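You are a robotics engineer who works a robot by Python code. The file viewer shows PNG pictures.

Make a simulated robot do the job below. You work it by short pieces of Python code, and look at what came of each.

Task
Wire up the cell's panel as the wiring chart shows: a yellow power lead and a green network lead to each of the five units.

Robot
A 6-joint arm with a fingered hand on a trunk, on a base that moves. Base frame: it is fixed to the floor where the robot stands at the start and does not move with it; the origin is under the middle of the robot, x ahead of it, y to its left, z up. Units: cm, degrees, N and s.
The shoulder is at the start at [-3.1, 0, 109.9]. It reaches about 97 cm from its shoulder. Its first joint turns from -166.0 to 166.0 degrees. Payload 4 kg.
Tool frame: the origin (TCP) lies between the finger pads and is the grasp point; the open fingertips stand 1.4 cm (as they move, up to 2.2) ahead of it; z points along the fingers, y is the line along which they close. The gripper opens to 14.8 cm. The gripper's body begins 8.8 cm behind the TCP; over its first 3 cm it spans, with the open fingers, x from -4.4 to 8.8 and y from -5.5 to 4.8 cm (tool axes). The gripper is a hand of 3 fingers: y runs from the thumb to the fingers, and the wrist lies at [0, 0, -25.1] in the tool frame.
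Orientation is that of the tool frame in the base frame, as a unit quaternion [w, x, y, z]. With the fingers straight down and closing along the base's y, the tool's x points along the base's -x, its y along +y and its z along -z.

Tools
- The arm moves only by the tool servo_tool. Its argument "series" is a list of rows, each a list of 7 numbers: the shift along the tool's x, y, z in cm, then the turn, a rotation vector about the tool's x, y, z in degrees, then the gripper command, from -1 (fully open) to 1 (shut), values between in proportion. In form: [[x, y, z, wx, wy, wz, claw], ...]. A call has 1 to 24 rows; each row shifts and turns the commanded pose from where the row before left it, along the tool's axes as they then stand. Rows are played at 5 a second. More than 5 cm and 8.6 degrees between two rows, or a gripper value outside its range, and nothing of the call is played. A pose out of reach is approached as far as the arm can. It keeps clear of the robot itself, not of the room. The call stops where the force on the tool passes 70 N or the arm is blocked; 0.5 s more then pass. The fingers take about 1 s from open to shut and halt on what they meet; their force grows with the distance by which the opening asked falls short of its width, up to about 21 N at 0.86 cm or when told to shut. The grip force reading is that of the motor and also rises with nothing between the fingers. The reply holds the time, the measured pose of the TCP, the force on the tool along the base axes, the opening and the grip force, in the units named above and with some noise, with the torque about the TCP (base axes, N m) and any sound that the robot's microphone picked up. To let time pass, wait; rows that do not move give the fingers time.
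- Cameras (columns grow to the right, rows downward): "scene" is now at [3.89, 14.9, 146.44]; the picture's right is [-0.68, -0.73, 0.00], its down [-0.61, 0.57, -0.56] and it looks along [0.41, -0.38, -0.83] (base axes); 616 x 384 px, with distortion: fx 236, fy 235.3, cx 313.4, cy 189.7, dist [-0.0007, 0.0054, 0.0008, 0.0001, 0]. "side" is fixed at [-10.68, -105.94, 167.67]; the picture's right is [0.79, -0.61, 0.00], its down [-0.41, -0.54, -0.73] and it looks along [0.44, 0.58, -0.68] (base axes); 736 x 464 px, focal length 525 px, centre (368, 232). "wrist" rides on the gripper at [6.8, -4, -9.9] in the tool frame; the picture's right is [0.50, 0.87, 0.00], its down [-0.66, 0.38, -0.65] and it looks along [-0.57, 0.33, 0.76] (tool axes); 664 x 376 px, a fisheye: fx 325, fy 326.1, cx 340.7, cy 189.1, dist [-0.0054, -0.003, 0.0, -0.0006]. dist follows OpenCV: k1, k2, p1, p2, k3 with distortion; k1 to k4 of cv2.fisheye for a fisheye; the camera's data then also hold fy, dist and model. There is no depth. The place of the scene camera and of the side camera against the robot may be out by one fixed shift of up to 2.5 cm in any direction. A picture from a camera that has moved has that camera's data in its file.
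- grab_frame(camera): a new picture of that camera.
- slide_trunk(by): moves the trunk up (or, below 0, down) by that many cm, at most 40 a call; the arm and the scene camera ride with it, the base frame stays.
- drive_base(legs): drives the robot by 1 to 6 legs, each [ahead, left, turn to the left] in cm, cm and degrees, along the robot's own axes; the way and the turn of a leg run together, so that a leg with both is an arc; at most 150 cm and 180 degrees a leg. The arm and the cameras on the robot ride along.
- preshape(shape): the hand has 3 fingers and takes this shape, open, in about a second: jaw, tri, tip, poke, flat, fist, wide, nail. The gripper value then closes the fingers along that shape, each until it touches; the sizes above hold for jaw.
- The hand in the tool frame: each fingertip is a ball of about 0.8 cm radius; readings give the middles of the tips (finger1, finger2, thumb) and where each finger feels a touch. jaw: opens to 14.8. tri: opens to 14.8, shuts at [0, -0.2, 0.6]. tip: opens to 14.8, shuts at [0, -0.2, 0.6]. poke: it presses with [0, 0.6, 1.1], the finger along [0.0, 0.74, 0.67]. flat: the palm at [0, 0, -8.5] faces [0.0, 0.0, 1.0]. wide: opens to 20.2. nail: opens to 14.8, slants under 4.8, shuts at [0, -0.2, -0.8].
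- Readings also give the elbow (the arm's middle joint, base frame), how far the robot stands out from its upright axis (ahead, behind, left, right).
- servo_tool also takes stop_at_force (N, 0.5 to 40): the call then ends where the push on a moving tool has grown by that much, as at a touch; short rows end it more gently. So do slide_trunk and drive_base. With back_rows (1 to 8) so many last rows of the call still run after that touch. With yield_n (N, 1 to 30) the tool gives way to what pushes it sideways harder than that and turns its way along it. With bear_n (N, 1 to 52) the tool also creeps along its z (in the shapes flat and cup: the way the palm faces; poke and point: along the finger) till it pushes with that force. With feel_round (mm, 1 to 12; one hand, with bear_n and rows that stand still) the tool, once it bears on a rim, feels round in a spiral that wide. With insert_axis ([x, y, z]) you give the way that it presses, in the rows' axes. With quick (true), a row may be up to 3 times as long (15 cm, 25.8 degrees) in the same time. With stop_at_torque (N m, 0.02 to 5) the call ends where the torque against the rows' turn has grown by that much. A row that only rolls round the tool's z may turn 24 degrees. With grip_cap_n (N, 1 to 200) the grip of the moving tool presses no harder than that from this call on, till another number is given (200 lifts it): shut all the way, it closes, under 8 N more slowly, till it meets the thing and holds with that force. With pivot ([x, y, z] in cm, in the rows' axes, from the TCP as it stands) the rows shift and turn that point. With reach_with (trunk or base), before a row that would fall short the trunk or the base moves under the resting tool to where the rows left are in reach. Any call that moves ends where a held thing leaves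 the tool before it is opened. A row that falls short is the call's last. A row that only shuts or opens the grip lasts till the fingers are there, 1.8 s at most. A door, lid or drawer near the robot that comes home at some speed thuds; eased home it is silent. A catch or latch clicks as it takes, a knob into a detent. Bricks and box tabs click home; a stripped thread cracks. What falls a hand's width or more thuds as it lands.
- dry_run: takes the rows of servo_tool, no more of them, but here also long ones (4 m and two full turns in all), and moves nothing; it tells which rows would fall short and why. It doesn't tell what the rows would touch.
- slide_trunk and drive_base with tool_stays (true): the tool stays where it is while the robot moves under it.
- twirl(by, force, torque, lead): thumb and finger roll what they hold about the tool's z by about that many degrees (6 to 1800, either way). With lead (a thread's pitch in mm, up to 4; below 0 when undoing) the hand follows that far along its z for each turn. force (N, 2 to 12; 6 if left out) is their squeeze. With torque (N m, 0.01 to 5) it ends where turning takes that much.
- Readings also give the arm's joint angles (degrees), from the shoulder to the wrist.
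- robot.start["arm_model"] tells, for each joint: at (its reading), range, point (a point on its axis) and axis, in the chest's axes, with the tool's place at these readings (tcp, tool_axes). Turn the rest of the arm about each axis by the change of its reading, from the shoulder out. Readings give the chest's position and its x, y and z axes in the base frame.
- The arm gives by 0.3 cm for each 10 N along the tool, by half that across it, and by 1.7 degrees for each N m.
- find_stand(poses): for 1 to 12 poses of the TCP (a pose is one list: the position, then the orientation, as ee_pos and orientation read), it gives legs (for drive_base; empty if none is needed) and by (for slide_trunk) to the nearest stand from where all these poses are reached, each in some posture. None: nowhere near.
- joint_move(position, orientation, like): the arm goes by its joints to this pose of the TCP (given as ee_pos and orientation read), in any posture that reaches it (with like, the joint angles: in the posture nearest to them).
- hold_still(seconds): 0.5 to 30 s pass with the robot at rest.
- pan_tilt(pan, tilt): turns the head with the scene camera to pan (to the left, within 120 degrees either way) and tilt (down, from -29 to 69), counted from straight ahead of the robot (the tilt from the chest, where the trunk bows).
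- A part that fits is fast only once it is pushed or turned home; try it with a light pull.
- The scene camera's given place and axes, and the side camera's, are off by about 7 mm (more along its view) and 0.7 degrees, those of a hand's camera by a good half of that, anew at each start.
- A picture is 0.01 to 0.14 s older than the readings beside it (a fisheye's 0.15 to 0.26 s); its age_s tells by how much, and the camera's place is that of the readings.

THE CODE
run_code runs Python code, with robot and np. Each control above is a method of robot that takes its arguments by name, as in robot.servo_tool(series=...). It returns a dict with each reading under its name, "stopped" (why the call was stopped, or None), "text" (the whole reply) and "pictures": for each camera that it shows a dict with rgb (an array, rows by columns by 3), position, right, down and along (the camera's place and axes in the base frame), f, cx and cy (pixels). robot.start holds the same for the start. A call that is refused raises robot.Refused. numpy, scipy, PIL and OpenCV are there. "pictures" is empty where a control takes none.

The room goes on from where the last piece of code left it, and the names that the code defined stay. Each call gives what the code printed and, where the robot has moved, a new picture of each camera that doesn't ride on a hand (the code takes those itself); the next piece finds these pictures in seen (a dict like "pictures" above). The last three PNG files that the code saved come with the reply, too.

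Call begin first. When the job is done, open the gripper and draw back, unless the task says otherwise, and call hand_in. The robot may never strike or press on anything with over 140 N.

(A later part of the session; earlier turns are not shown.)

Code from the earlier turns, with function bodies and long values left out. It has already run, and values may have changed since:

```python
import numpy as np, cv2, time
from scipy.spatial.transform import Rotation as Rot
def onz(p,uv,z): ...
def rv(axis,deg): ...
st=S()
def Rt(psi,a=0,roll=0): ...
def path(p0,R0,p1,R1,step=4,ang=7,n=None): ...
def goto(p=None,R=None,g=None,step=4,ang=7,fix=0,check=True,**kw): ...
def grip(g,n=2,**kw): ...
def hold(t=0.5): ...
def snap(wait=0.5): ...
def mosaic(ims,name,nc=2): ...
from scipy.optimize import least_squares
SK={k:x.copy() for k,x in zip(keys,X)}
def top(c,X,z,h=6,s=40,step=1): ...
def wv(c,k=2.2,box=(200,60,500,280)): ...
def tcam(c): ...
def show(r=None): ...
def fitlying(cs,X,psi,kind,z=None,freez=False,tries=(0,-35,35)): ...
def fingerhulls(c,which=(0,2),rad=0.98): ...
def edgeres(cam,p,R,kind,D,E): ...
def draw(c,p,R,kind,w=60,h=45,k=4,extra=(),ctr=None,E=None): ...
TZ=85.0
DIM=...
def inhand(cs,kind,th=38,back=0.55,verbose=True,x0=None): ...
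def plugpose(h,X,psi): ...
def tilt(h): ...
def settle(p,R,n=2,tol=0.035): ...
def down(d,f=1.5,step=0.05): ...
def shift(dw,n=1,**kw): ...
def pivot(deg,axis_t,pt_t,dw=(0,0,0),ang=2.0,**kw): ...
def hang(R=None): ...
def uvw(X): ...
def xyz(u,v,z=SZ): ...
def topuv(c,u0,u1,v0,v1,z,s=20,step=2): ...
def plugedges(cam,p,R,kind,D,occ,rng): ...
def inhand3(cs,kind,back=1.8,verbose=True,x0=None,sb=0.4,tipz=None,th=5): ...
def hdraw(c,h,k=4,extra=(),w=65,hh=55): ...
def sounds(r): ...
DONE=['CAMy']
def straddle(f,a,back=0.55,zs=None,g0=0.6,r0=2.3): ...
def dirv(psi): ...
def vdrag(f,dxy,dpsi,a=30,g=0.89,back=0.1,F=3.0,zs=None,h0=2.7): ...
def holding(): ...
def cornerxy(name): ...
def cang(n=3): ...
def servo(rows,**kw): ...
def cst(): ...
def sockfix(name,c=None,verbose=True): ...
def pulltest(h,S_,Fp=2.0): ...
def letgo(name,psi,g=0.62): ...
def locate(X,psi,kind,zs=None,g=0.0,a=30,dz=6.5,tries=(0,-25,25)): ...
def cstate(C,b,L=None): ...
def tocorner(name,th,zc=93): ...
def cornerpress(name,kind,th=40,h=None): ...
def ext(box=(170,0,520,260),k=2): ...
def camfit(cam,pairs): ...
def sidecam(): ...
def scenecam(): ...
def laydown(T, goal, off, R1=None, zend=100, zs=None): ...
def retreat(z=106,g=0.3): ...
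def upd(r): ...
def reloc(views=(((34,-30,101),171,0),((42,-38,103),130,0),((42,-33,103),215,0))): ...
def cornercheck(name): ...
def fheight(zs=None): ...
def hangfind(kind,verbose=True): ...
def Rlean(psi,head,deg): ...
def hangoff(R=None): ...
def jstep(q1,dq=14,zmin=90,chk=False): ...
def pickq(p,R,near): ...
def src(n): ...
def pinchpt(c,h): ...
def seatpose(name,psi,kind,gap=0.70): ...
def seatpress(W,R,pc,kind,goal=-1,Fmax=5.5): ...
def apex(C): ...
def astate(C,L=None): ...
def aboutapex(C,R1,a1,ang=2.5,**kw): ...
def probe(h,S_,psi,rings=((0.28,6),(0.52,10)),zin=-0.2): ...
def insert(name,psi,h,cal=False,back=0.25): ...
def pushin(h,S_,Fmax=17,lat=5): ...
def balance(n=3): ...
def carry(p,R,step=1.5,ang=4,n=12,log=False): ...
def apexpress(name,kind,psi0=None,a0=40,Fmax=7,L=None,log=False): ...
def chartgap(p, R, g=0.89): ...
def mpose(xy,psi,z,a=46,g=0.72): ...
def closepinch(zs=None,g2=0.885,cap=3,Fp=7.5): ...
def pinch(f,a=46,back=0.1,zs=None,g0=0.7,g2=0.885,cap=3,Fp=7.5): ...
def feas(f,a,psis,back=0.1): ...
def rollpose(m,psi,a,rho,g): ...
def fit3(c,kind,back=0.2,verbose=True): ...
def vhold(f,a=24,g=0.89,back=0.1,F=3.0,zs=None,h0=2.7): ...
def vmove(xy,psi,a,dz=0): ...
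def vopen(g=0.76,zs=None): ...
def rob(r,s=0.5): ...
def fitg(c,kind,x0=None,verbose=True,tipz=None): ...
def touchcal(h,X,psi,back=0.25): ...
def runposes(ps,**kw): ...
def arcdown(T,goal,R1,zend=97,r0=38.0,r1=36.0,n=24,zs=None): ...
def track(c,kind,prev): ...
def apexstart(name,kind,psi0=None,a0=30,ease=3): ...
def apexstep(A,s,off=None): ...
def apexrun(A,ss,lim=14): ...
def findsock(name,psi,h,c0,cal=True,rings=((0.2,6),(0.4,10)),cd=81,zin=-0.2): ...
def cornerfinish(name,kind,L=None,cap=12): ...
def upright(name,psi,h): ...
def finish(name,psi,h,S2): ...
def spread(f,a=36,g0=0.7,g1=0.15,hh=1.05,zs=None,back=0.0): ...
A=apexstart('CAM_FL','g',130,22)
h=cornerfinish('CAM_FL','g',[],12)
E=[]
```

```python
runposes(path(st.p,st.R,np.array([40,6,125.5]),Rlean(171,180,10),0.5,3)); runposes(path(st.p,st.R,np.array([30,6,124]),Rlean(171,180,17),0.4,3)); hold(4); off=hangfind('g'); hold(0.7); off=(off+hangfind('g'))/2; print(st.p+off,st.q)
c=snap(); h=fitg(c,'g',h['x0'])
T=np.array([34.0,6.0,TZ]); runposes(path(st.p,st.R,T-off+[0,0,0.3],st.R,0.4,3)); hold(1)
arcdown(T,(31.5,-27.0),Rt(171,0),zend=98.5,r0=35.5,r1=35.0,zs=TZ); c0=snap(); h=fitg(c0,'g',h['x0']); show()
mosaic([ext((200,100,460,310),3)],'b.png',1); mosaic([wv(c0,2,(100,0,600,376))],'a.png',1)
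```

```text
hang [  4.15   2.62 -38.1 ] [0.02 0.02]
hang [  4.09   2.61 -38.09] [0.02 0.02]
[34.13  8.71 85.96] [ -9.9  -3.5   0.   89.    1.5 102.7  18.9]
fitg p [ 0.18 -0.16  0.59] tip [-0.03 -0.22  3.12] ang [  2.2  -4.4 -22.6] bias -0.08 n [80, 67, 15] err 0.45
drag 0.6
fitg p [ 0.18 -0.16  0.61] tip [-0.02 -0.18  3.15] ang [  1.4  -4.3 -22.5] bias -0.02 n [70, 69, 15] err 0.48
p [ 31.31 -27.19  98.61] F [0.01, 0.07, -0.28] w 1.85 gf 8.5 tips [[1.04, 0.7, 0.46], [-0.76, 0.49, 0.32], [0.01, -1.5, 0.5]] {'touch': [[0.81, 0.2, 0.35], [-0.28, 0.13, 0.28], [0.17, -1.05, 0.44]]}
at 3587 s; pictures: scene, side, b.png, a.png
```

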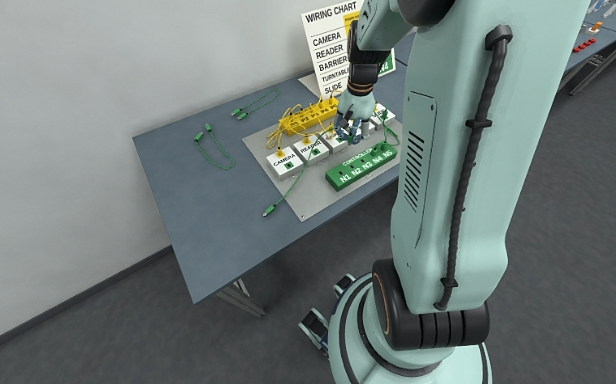

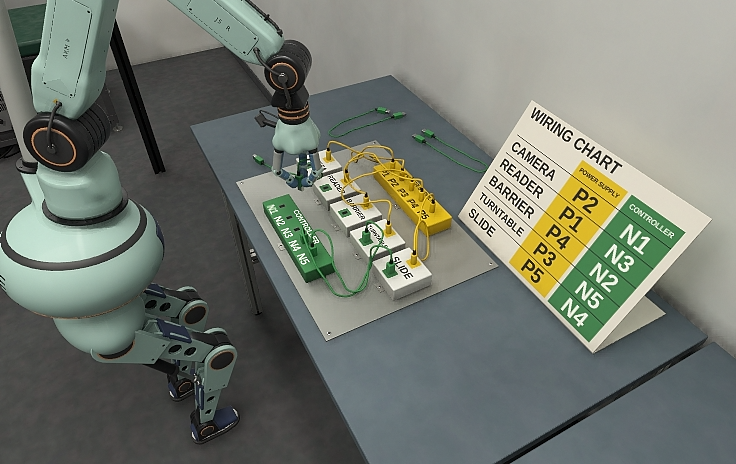

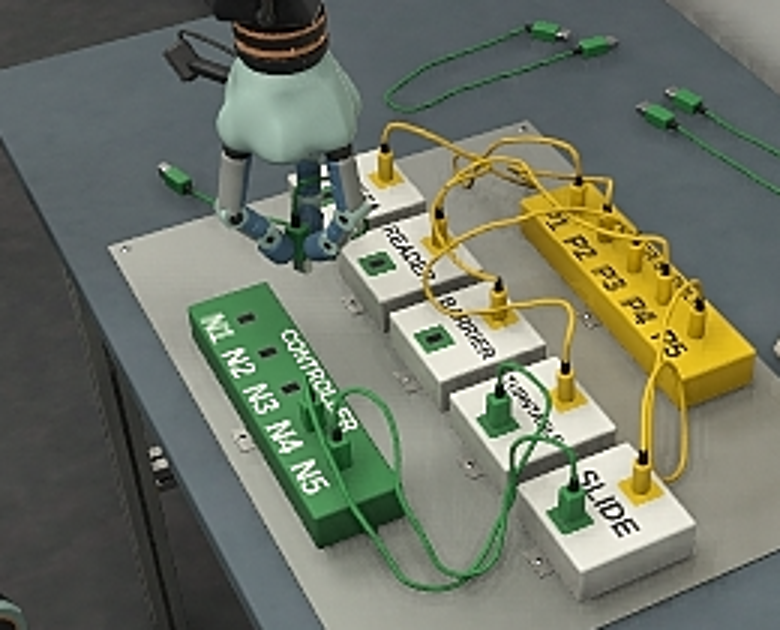

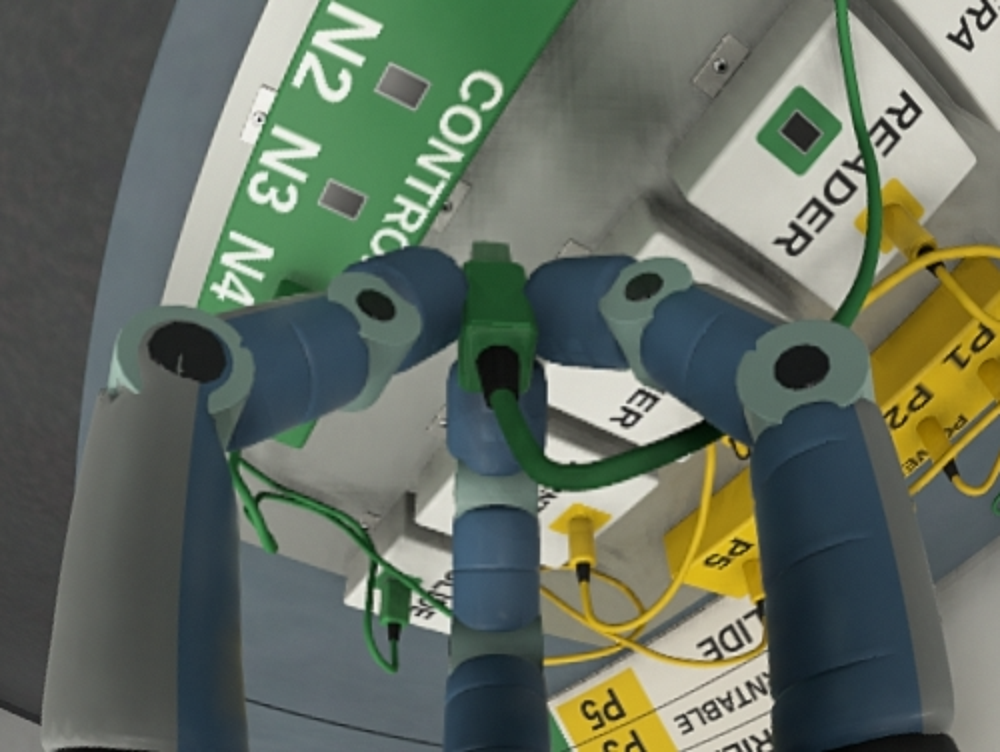

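```python
code='''
def fitg(c,kind,x0=None,verbose=True,tipz=None,rot=None):
    rot=getattr(st,'rot',0) if rot is None else rot
    D=DIM[kind]; ct=tcam(c); occ=fingerhulls(c,rad=0.95); R0=rv([0,0,1],rot); T=c['tips']@R0; L=D['L']/2
    i=int(np.argmin(T[:,1])); o=[k for k in range(3) if k!=i]
    p0=R0@np.array([(T[o[0],0]+T[o[1],0])/2,T[i,1]+0.62+D['h']/2,T[:,2].mean()])
    un=lambda x:(p0+x[:3],R0@Rot.from_rotvec(np.radians(x[3:6])).as_matrix())
    def f(x,E):
        p,R=un(x); l=R.T@(p0-p); tz=0 if tipz is None else ((p+R[:,2]*(L+D['pl']))@tipz[0]-tipz[1])/0.02
        return np.r_[rob((edgeres(ct,p,R,kind,D,E)-x[6])*.6),l[0]/0.04,l[1]/0.08,l[2]/0.4,x[3]/12,x[4]/6,x[5]/8,(x[6]+0.3)/0.4,tz]
    best=None
    inis=[np.r_[x0[0]-p0,x0[1],0]] if x0 is not None else [np.r_[0,0,dz,a,0,b,0] for dz in(0,-0.35,0.35) for a in(0,10,-10) for b in (-5.,5.)]
    for ini in inis:
        x=ini.copy()
        for rng in (7,5,3,2.5):
            p,R=un(x); E=plugedges(ct,p,R,kind,D,occ,rng)
            s_=least_squares(f,x,x_scale=[.1,.1,.1,3,3,3,.5],args=(E,),max_nfev=12); x=s_.x
        sc_=np.sum(np.exp(-(s_.fun[:-8]/.6/.6)**2))-np.sum(s_.fun[-8:]**2)
        if best is None or sc_>best[0]: best=(sc_,x,s_,E)
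    _,x,s_,E=best; p,R=un(x); tip=p+R[:,2]*(L+D['pl']); err=float(np.median(np.abs(s_.fun[:-8]))/.6) if len(s_.fun)>8 else 9
    if verbose: print('fitg p',p,'tip',tip,'ang',np.round(x[3:6],1),'bias %.2f'%x[6],'n',[len(e) for e in E.values()],'err %.2f'%err)
    return dict(p=p,R=R,tip=tip,x=x,x0=(p,x[3:6]),err=err,E=E,kind=kind,n=sum(len(e) for e in E.values()))
'''
open('lib61.py','w').write(code); exec(code)
st.rot=-120; h=fitg(c0,'h'); mosaic([hdraw(c0,h,6)],'a.png',1)
p,R=plugpose(h,SK['N3']+[0,0,2.2],351); print(p,np.round(R,2))
```

```text
fitg p [ 0.34 -0.26  0.35] tip [ 0.1  -0.25  2.88] ang [5.  2.3 6.5] bias -0.45 n [72, 71, 16] err 0.49
[ 27.7  -30.25  93.88] [[-0.84  0.54 -0.08]
 [ 0.53  0.84  0.05]
 [ 0.1  -0.   -1.  ]]
at 3587 s; pictures: a.png
```

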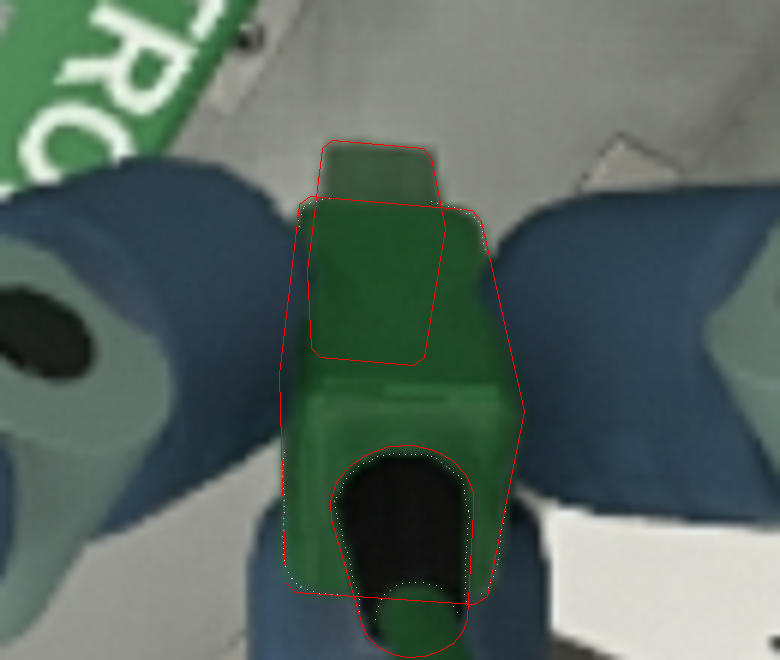

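```python
p,R=plugpose(h,SK['N3']+dirv(51)*2.5+[0,0,4.5],351); carry(p,R,1.5,6)
c0=snap(); h=fitg(c0,'h',h['x0'])
h,S2=findsock('N3',351,h,c0,cd=81); print(S2); show(); mosaic([ext((220,130,420,300),4)],'b.png',1)
```

```text
fitg p [ 0.34 -0.25  0.37] tip [ 0.11 -0.25  2.91] ang [4.8 2.2 5.4] bias -0.47 n [73, 70, 16] err 0.44
socket seen off by [0.09 0.07 0.  ]
touch dz -0.04 F 1.3
fitg p [ 0.34 -0.26  0.37] tip [ 0.11 -0.25  2.9 ] ang [4.8 2.2 5.4] bias -0.48 n [73, 70, 16] err 0.46
probe [0. 0.] z -0.19 [0.4, -0.11, 0.31]
probe [0.2 0. ] z 0.10 [0.41, -0.19, 0.85]
probe [0.1  0.17] z 0.01 [-0.4, -0.05, -0.21]
probe [-0.1   0.17] z -0.01 [0.01, -0.09, 0.81]
probe [-0.2  0. ] z -0.17 [0.3, -0.2, 0.63]
probe [-0.1  -0.17] z -0.17 [0.62, 0.59, 0.56]
probe [ 0.1  -0.17] z -0.12 [-0.47, 0.29, 0.4]
probe [0.4 0. ] z 0.10 [-0.01, 0.1, 0.71]
probe [0.32 0.24] z 0.09 [0.04, 0.02, 0.53]
probe [0.12 0.38] z 0.09 [-0.11, 0.06, 0.14]
probe [-0.12  0.38] z 0.12 [-0.29, 0.32, 0.6]
probe [-0.32  0.24] z 0.16 [0.06, -0.08, 0.83]
probe [-0.4  0. ] z 0.12 [0.45, -0.26, 0.61]
probe [-0.32 -0.24] z 0.13 [0.04, 0.2, 0.67]
probe [-0.12 -0.38] z 0.01 [0.15, 0.45, 0.78]
probe [ 0.12 -0.38] z 0.09 [-0.31, 0.16, 0.15]
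probe [ 0.32 -0.24] z 0.13 [0.2, -0.02, 0.92]
None
p [ 28.11 -30.41  92.14] F [0.09, 0.16, -0.12] w 1.25 gf 8.3 tips [[0.83, 0.73, 0.45], [-0.69, 0.42, 0.33], [0.07, -1.4, 0.69]] {'touch': [[0.7, 0.31, 0.5], [-0.24, 0.18, 0.41], [0.17, -0.91, 0.57]]}
at 3679 s; pictures: scene, side, a.png, b.png
```

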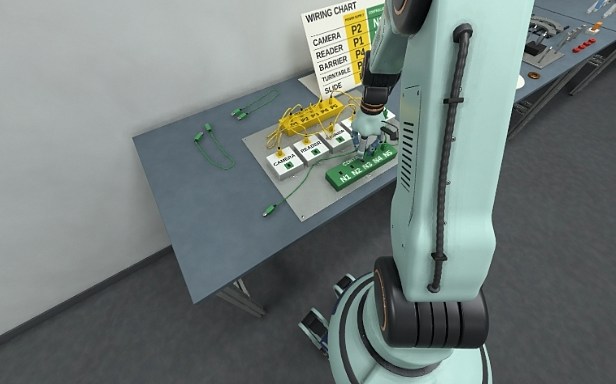

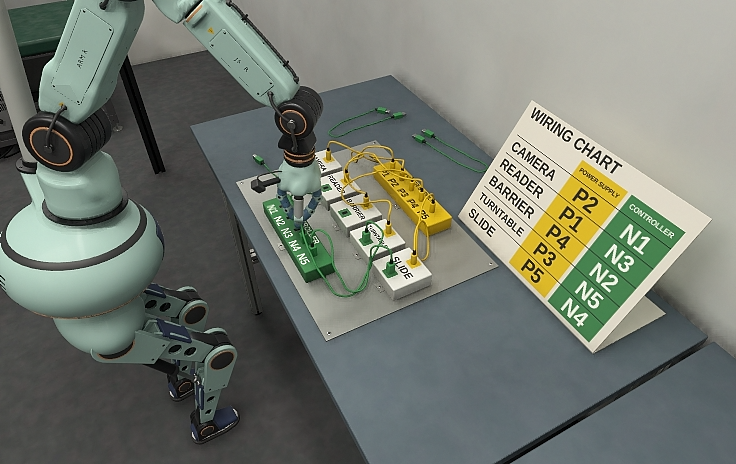

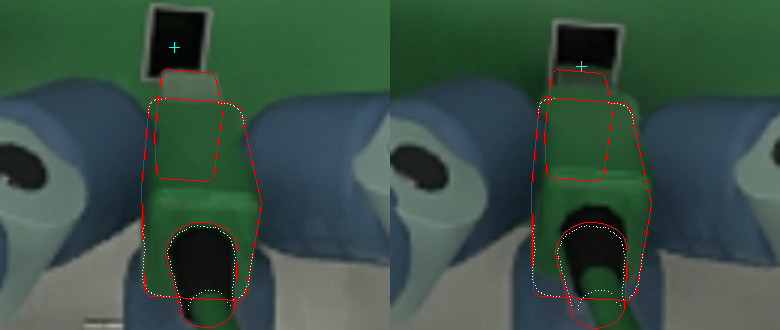

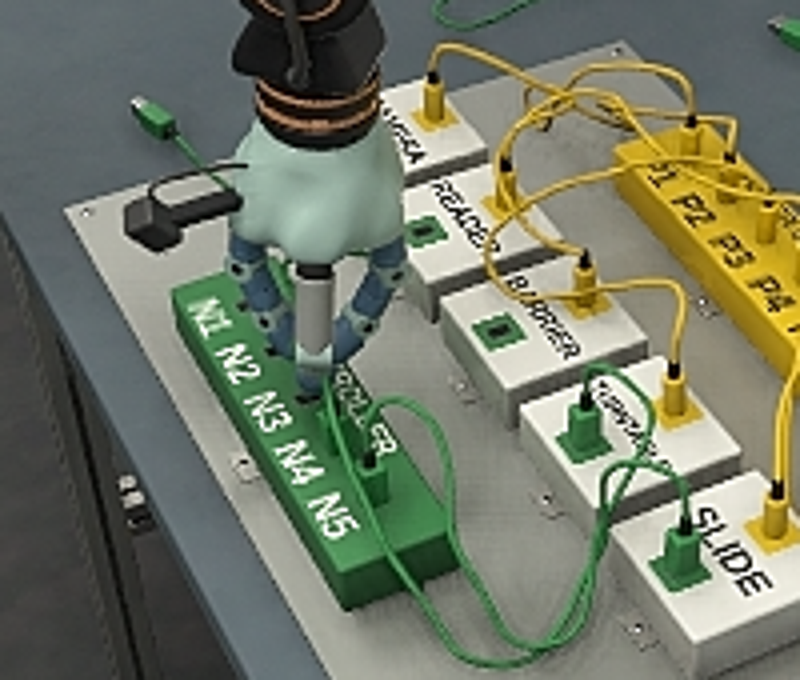

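```python
shift([0,0,2.0],3); shift(dirv(351)*3.5+dirv(81)*1.0+[0,0,2.0],5); c0=snap(); h=fitg(c0,'h',(h['p'],h['x0'][1]+np.array([7,0,0.]))); L=[hdraw(c0,h,3)]
p,R=plugpose(h,SK['N3']+[0,0,2.2],351); carry(p,R,1.2,4); d,c=sockfix('N3'); L.append(hdraw(c,h,3,[SK['N3']]))
S2=probe(h,SK['N3']+[0,0.02,0],351,((0.17,6),),-0.12); c=snap(); L.append(hdraw(c,h,3,[SK['N3']])); mosaic(L,'a.png',3); show()
```

```text
fitg p [ 0.47 -0.28  0.54] tip [ 0.15 -0.21  3.06] ang [7.2 1.6 7. ] bias -0.31 n [77, 46, 15] err 0.38
socket seen off by [0.   0.02 0.  ]
probe [0. 0.] z -0.29 [0.04, -0.12, 0.3]
p [ 27.83 -30.27  91.54] F [0.12, -0.12, 0.25] w 1.21 gf 8.9 tips [[0.83, 0.73, 0.45], [-0.69, 0.42, 0.33], [0.07, -1.4, 0.69]] {'touch': [[0.75, 0.29, 0.5], [-0.02, 0.24, 0.41], [0.17, -0.93, 0.56]]}
at 3691 s; pictures: scene, side, a.png
```

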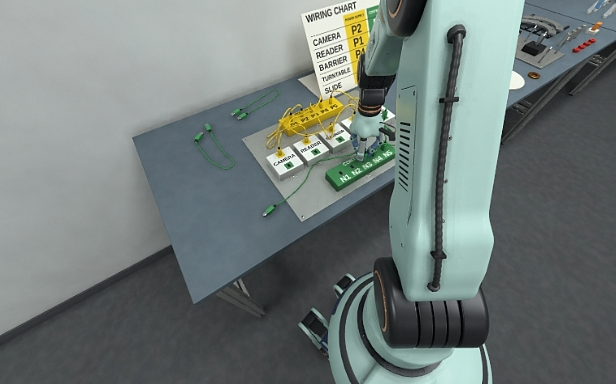

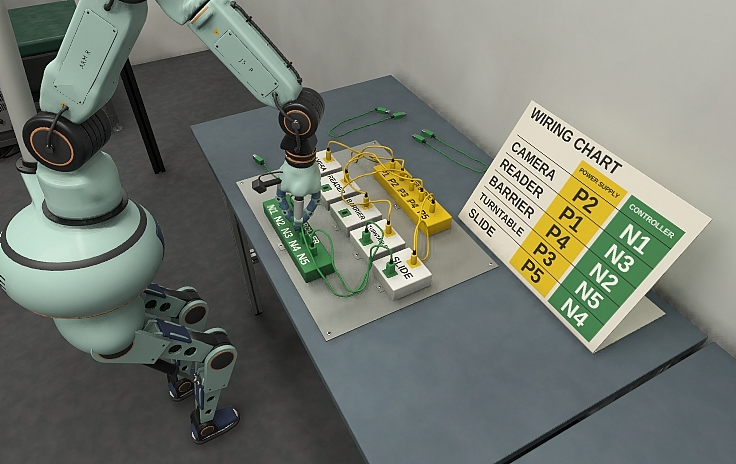

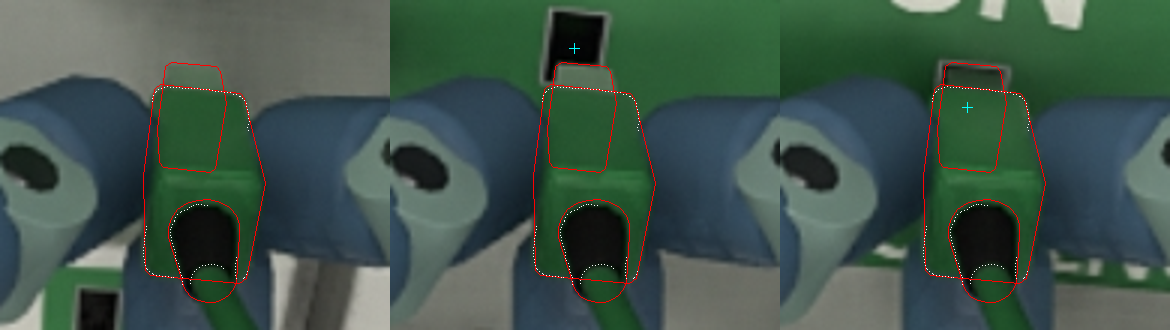

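```python
grip(1.0,2,grip_cap_n=14); ok,z=pushin(h,S2,Fmax=6.5); show()
if z<-0.55:
    grip(1.0,2,grip_cap_n=21); ok,z=pushin(h,S2); show()
c=snap(); mosaic([hdraw(c,h,4,[SK['N3']])],'a.png',1)
```

```text
first contact [ 0.01 -0.03 -0.3 ] [-0.07, -0.53, 0.7]
[(-0.38, 2.0), (-0.46, 3.6), (-0.54, 4.8), (-0.54, 5.1), (-0.74, 3.7), (-0.75, 4.9), (-0.83, 6.5), (-0.84, 7.2)] F [-0.06, -0.41, 7.21] []
p [ 27.86 -30.33  91.  ] F [-0.06, -0.41, 7.21] w 1.13 gf 14.1 tips [[0.84, 0.82, 0.49], [-0.61, 0.32, 0.26], [0.07, -1.41, 0.54]] {'touch': [[0.55, 0.29, 0.44], [-0.03, 0.1, 0.38], [0.18, -0.92, 0.57]]} 
first contact [-0.02 -0.1  -0.88] [0.97, -2.41, 6.75]
heard snap
[(-0.92, 6.9), (-0.97, 10.0), (-0.98, 11.1), (-1.09, 11.7), (-1.11, 13.8), (-1.18, 14.0), (-1.22, 15.9), (-1.46, 12.6), (-1.64, 11.8), (-1.72, 12.6)] F [1.87, -0.98, 12.56] ['snap']
p [ 28.06 -30.38  90.12] F [1.6, -1.6, 13.4] w 1.27 gf 20.9 tips [[0.53, 1.0, 0.38], [-0.42, 0.21, 0.06], [0.03, -1.31, 0.49]] {'touch': [[0.45, 0.48, 0.4], [0.15, 0.16, 0.19], [0.19, -0.74, 0.42]]}
at 3715 s; pictures: scene, side, a.png
```

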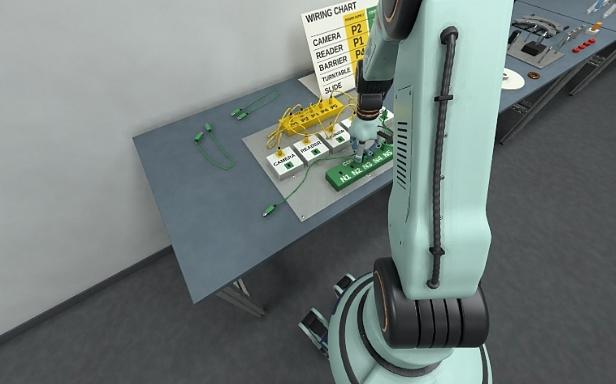

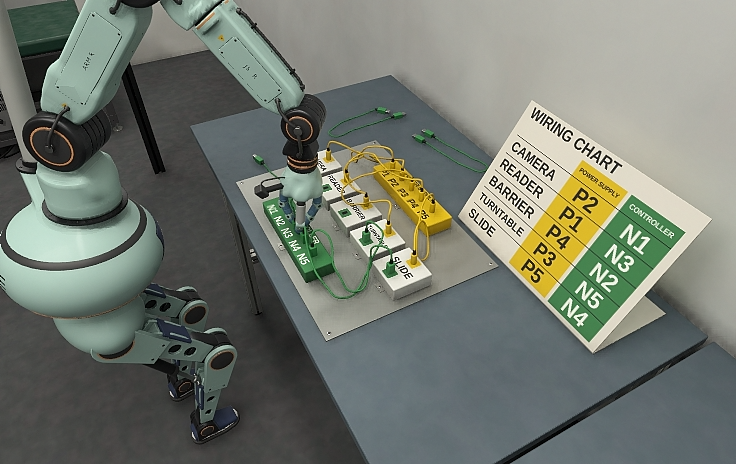

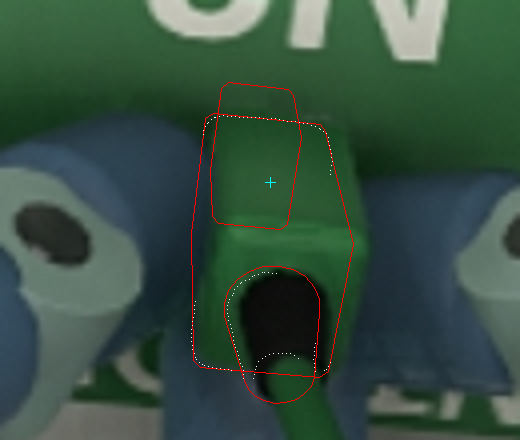

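```python
okp=pulltest(h,S2); print(okp)
if okp:
    L=letgo('N3',81,g=0.7); DONE.append('N3'); st.rot=0; shift([0,0,2],2); retreat(); L.append(draw(snap(),SK['N3']+[0,0,1.26],Rt(81),'g',65,55,4)); mosaic(L,'a.png',3); mosaic([ext((220,130,480,340),3)],'b.png',1)
```

```text
pull [2.67, -1.56, -2.31] rise 0.21
True
retreat [ 27.92 -30.42 105.92] [-0.02, 0.03, -0.29]
at 3730 s; pictures: scene, side, a.png, b.png
```

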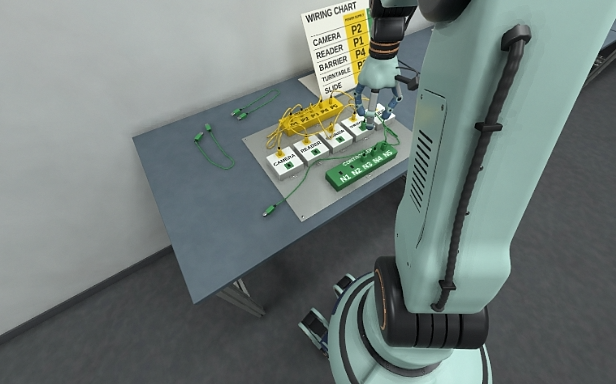

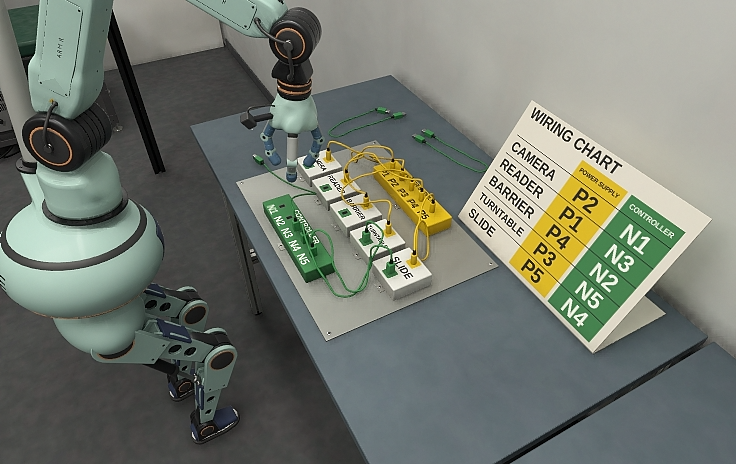

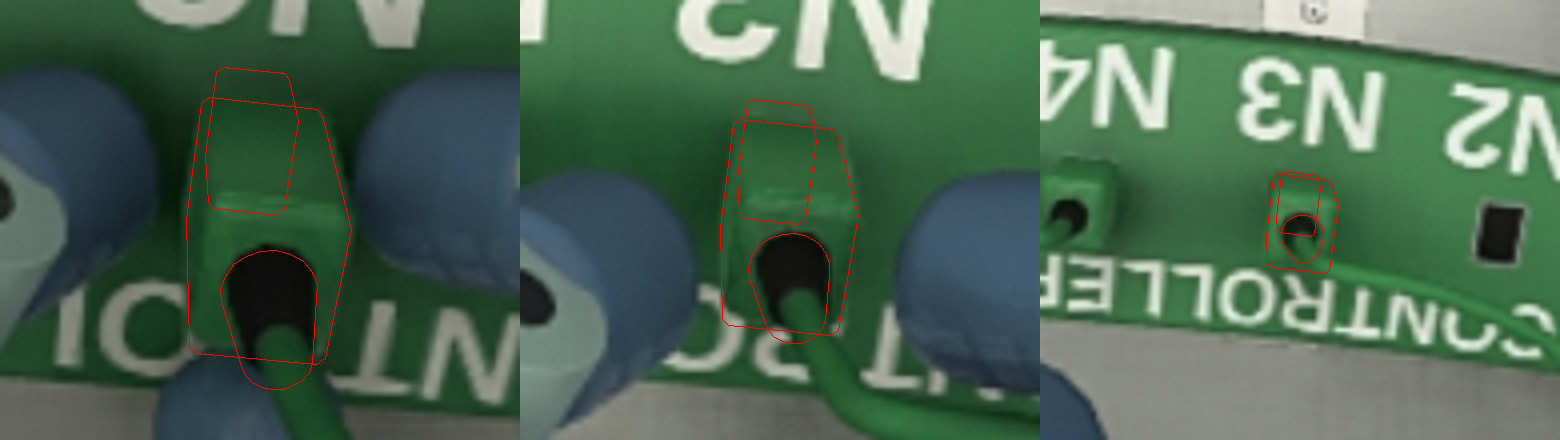

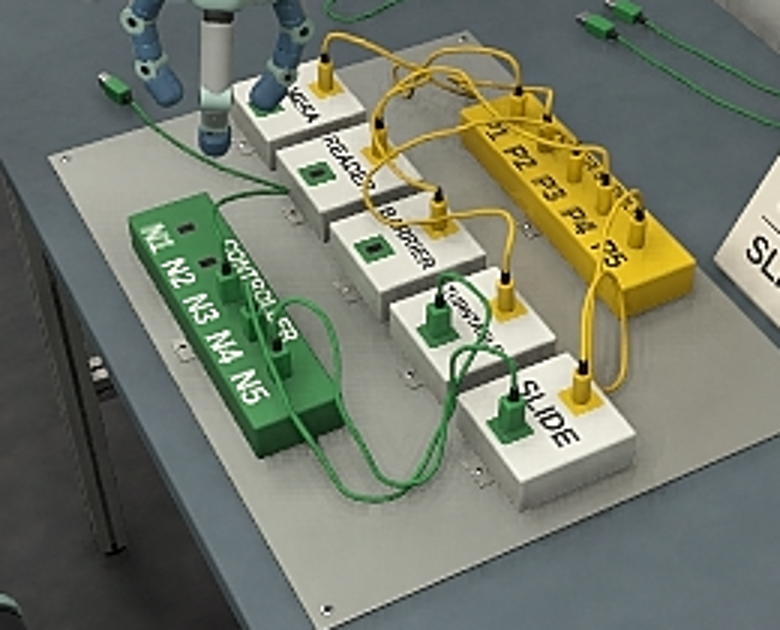

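```python
X=onz(seen['scene'],(269,210),TZ+0.6)[0]; print(X)
goto((32,-15,105),Rt(160,10),g=0.0); goto((X[0]-1,X[1],99),Rt(88,30),g=0.0); goto((X[0]-1,X[1],TZ+6.5),Rt(88,30),g=0.0); c=snap(); FF={}
for k in 'gh':
    FF[k]=f=fitlying(c,X,88,k,z=TZ+DIM[k]['h']/2); print(k,f['x'],f['err'],f['e90'])
mosaic([top(c,X,TZ+0.7,6,50)],'a.png',1)
```

```text
[36.18  1.4  85.6 ]
g [34.74  1.5  95.29 85.61  0.    0.  ] 1.1044042600321162 1.3997903732913766
h [34.8   1.49 95.16 85.72  0.    0.  ] 0.1568691433446041 0.5536713098435588
at 3737 s; pictures: scene, side, a.png
```

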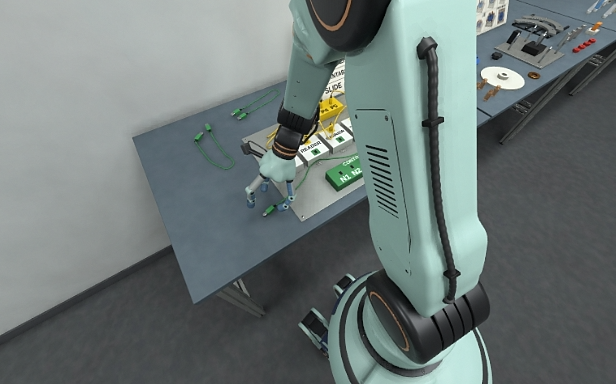

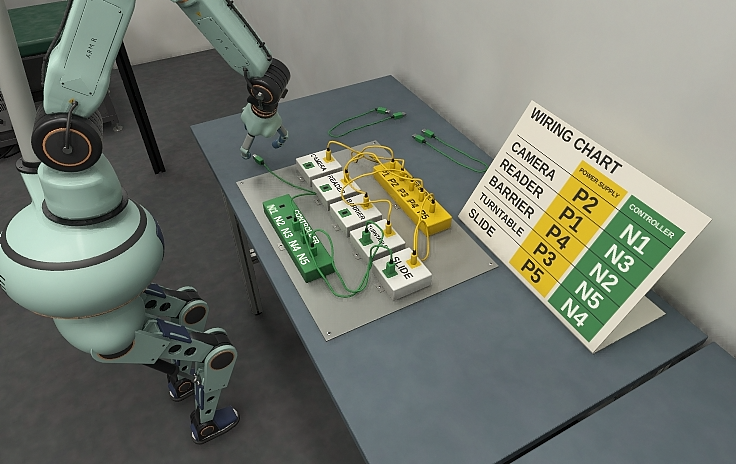

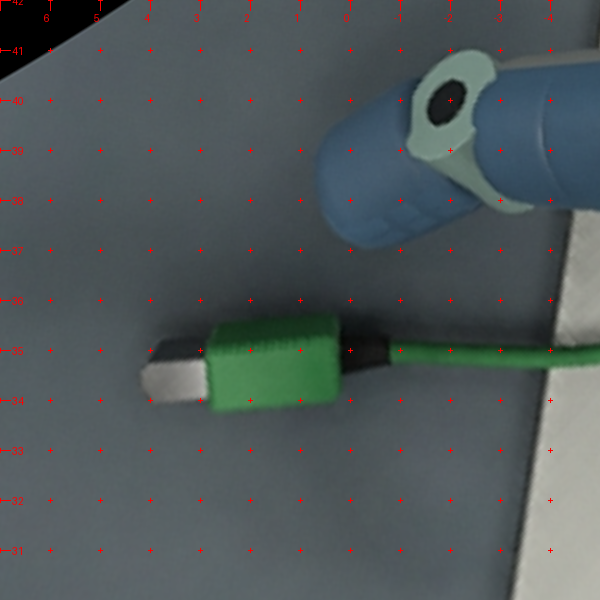

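```python
f=FF['h']; f2,p,R=feas(f,46,[f['psi']])
c=pinch(f,46,back=0.1,g0=0.68,g2=0.885,cap=4,Fp=3)
hh=inhand(c,'h',45,0.1); st.th=45
carry(st.p+[0.5,-2.0,5.2],Rt(100,38),0.8,3,12,'h')
A=apexstart('CAM_FL','h',120,30); print(A['t']['th'],A['t']['roll']); mosaic([wv(snap(),1.6,(100,0,664,376))],'a.png',1)
ok=apexrun(A,[0.8,1.2,1.5,1.75,2.0,2.25,2.5,2.75,3.0,3.33,3.67,4.0,4.33,4.67,5.0],lim=13)
```

```text
95.16255317759824 [23.  2.] [29.  1.] [ 22.  34.   0. 117.  52.  60.  20.]
touch dz -0.18 0 [None, [-1.41, 1.22, 1.54], None]
pressed 2 height 0.70 [-0.1, -0.02, 5.82]
closed, height 0.83
p [34.73  1.67 86.54] F [-0.57, 0.12, 0.45] w 1.92 gf 3.2 tips [[1.3, 0.58, 0.53], [-1.28, 0.54, 0.35], [0.02, -1.43, 0.41]] {'touch': [[0.57, 0.6, 0.53], [-0.93, 0.87, 0.65], None]} 
p [34.76  1.67 87.99] F [-0.21, 0.34, -0.5] w 1.92 gf 4.2 tips [[1.3, 0.58, 0.53], [-1.33, 0.59, 0.51], [0.02, -1.43, 0.41]] {'touch': [[0.59, 0.58, 0.52], [-0.66, 0.69, 0.46], None]} 
inhand tip [ 0.14 -1.18  2.28] ang [47.4  3.6  0.3] fing [-0.   -0.1   0.05] n [79, 13, 10] err 0.12
 at [35.2 -0.4 93.2] th 50 yaw 4 off 0.12 back -0.04 w 1.92 gf 3.7
(false loss in row 3)
inhand tip [ 0.14 -1.    2.46] ang [42.6  3.9  0.7] fing [ 0.03 -0.15 -0.11] n [87, 69, 11] err 0.25
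42.743520878285736 0.8326609555008803
s 0.80 off 0.00 th 42 roll 0.7 yaw 3.6 l [ 0.03 -0.15 -0.11] n 166 e 0.25 F [-0.2  0.2  0. ] [1, 1, 0] 2.05
s 1.20 off 0.02 th 40 roll 0.0 yaw 4.3 l [ 0.03 -0.13 -0.07] n 171 e 0.26 F [ 0.1 -0.9 -0.2] [1, 1, 0] 1.99
s 1.50 off -0.01 th 40 roll 1.1 yaw 4.5 l [ 0.04 -0.12 -0.05] n 171 e 0.28 F [-0.1 -0.5 -0.1] [1, 1, 0] 2.0
s 1.75 off 0.04 th 25 roll -0.1 yaw 4.1 l [ 0.04  0.05 -0.13] n 170 e 0.32 F [ 0.3 -1.4 -0.8] [1, 1, 0] 2.01
s 2.00 off -0.01 th 26 roll 1.2 yaw 4.0 l [ 0.04  0.03 -0.12] n 175 e 0.29 F [-0.2 -0.3 -0.1] [1, 1, 0] 1.98
s 2.25 off 0.04 th 23 roll -0.9 yaw 4.8 l [ 0.04  0.2  -0.16] n 165 e 0.31 F [-0.1 -0.8 -0.1] [1, 1, 0] 1.98
s 2.50 off -0.05 th 23 roll -1.3 yaw 5.1 l [ 0.03  0.29 -0.17] n 167 e 0.34 F [ 0.3 -0.8 -0.2] [1, 1, 0] 1.98
s 2.75 off -0.06 th 22 roll -0.6 yaw 4.9 l [ 0.03  0.28 -0.16] n 172 e 0.32 F [-0.5 -0.4  0.1] [1, 1, 0] 1.98
s 3.00 off -0.03 th 18 roll 0.7 yaw 7.9 l [ 0.01  0.37 -0.24] n 168 e 0.35 F [ 0.1 -1.4 -0.1] [1, 1, 0] 2.0
s 3.33 off 0.02 th 19 roll 1.3 yaw 8.6 l [ 0.01  0.37 -0.25] n 171 e 0.29 F [-0.  -0.1  0.1] [1, 1, 0] 2.0
s 3.67 off 0.03 th 18 roll 1.3 yaw 8.8 l [ 0.    0.41 -0.25] n 171 e 0.33 F [-0.4 -0.9  0.1] [1, 1, 1] 2.0
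s 4.00 off 0.03 th 15 roll 0.9 yaw 10.5 l [ 0.03  0.53 -0.29] n 168 e 0.35 F [-0.4 -1.8  0.4] [1, 1, 1] 1.95
s 4.33 off 0.02 th 14 roll 0.2 yaw 10.8 l [ 0.03  0.67 -0.24] n 169 e 0.39 F [ 0.1 -0.5  0.1] [1, 1, 1] 1.91
s 4.67 off 0.00 th 10 roll -0.2 yaw 11.0 l [ 0.05  0.65 -0.22] n 176 e 0.56 F [-0.1 -1.8 -0.7] [1, 1, 1] 1.92
s 5.00 off -0.00 th 9 roll -1.1 yaw 11.6 l [ 0.03  0.7  -0.28] n 171 e 0.50 F [ 0.3 -2.  -0.2] [1, 1, 1] 1.92
at 3800 s; pictures: scene, side, a.png, b.png
```

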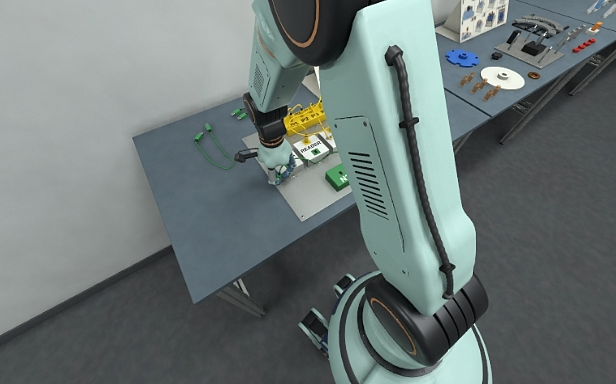

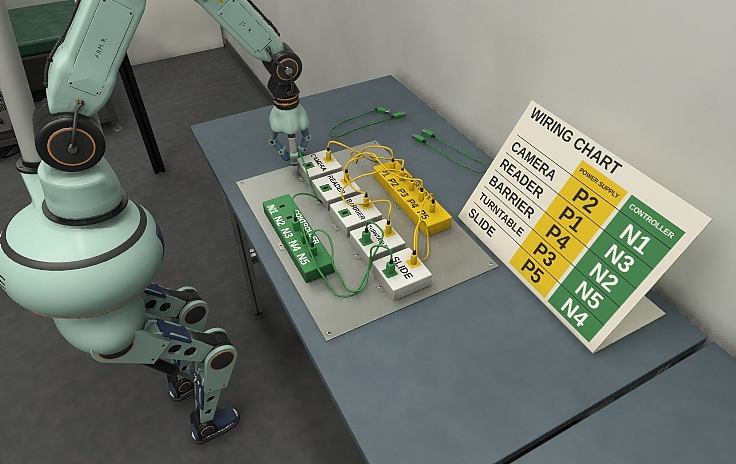

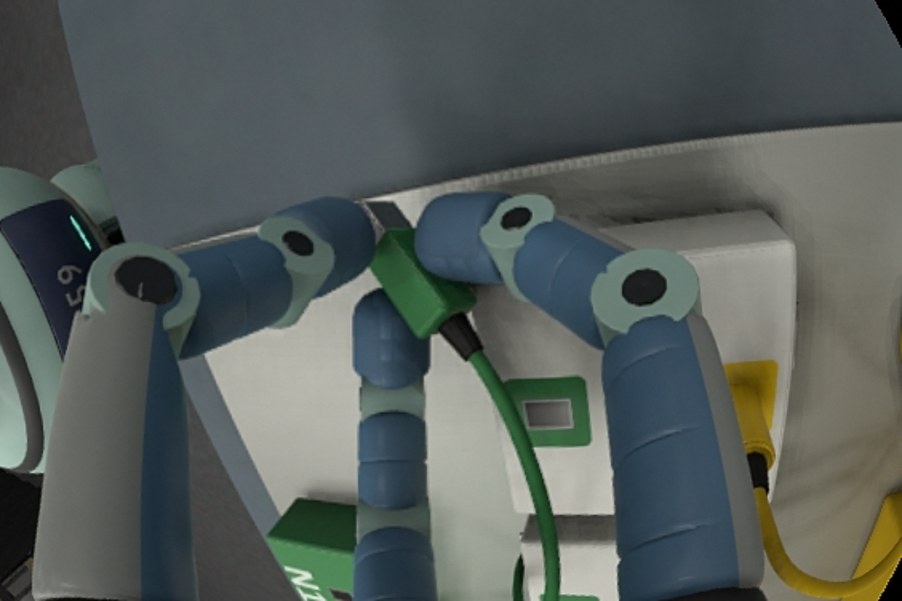

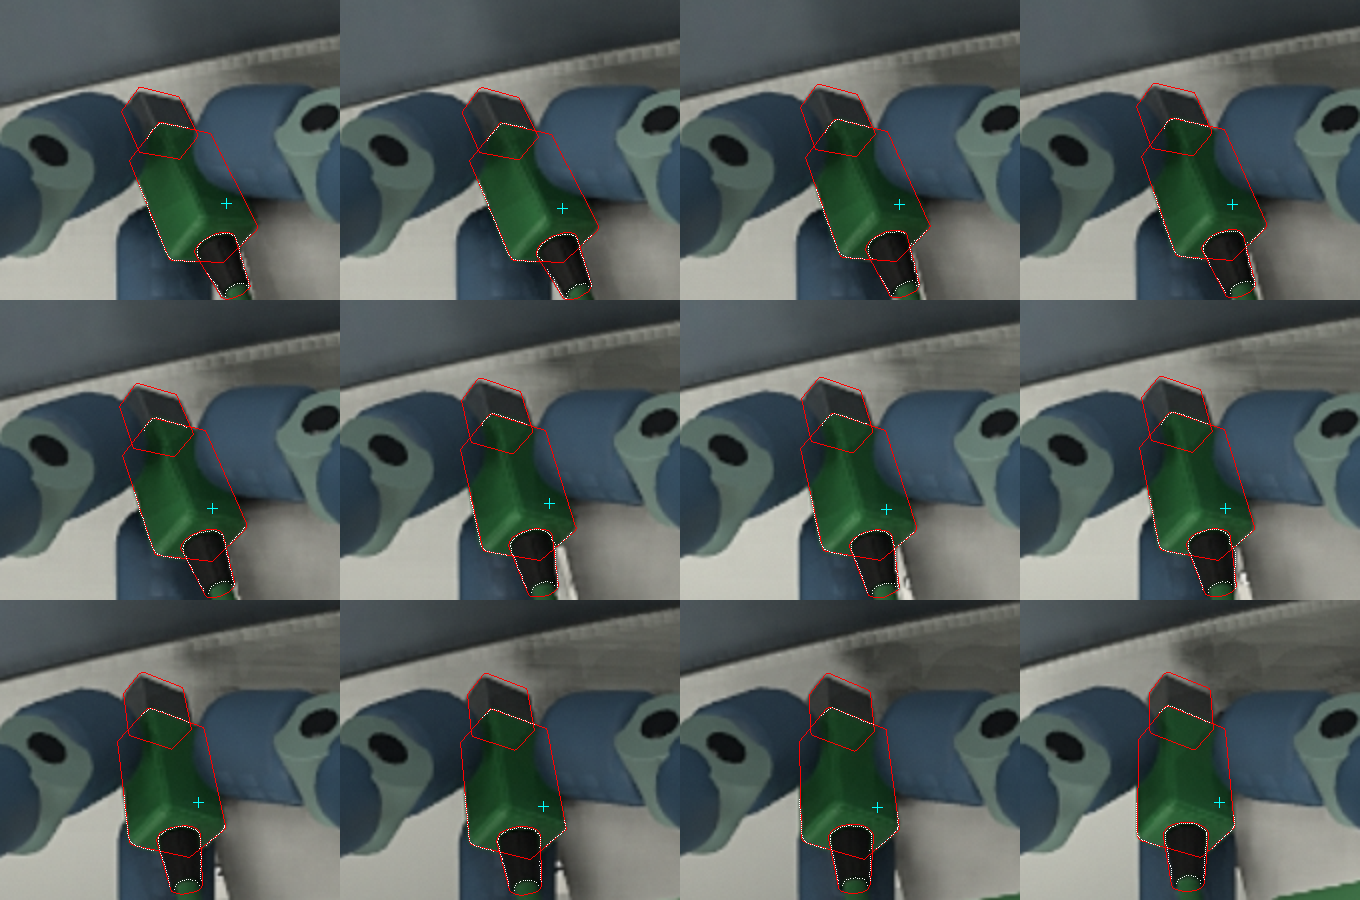

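```python
h=cornerfinish('CAM_FL','h',[],11)
carry((35,-14,101),Rt(120,0),2,6); carry((31.5,-34,104),Rt(90,0),2.5,6); carry((29.5,-54,104),Rt(85,0),2,6); e1=ext((220,130,480,380),2)
carry((31,-42,101),Rt(90,0),1.5,6); carry((34,-28,98.5),Rt(110,0),1.5,6); e2=ext((220,130,480,380),2); carry((37.5,-21,96.5),Rt(171,0),1.2,6)
c0=snap(); h=fitg(c0,'h',h['x0']); show(); mosaic([wv(c0,2,(100,0,600,376))],'c.png',1); mosaic([e1,e2,ext((220,130,480,380),2)],'b.png',3)
```

```text
out 0.02 side 0.10 z 3.29 Fb 2.3 Fz 0.4 [True, True, True] 1.95
out 0.00 side 0.02 z 2.84 Fb 0.9 Fz 0.2 [True, True, True] 1.97
balance (array([ 0.03, -0.12]), array([1.48, 1.48, 1.59]))
p [39.56 -6.42 94.55] F [-0.02, 0.09, 0.06] w 1.6 gf 11.3 tips [[1.09, 0.57, 0.45], [-1.13, 0.38, 0.41], [-0.01, -1.37, 0.41]] {'touch': [[0.59, 0.5, 0.45], [-0.72, 0.45, 0.59], [-0.01, -0.72, 0.5]]} 
fitg p [-0.02  0.04  0.35] tip [ 0.18 -0.14  2.89] ang [4.2 4.6 3.3] bias -0.45 n [73, 73, 16] err 0.43
fitg p [-0.03  0.13  0.38] tip [ 0.16 -0.08  2.91] ang [4.8 4.2 2.4] bias -0.48 n [65, 75, 15] err 0.37
p [ 37.56 -21.06  96.49] F [0.22, 0.03, 0.36] w 1.59 gf 11.3 tips [[1.09, 0.57, 0.45], [-1.13, 0.38, 0.41], [-0.02, -1.22, 0.34]] {'touch': [[0.59, 0.62, 0.4], [-0.72, 0.51, 0.55], [-0.07, -0.73, 0.52]]}
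at 3823 s; pictures: scene, side, a.png, c.png, b.png
```

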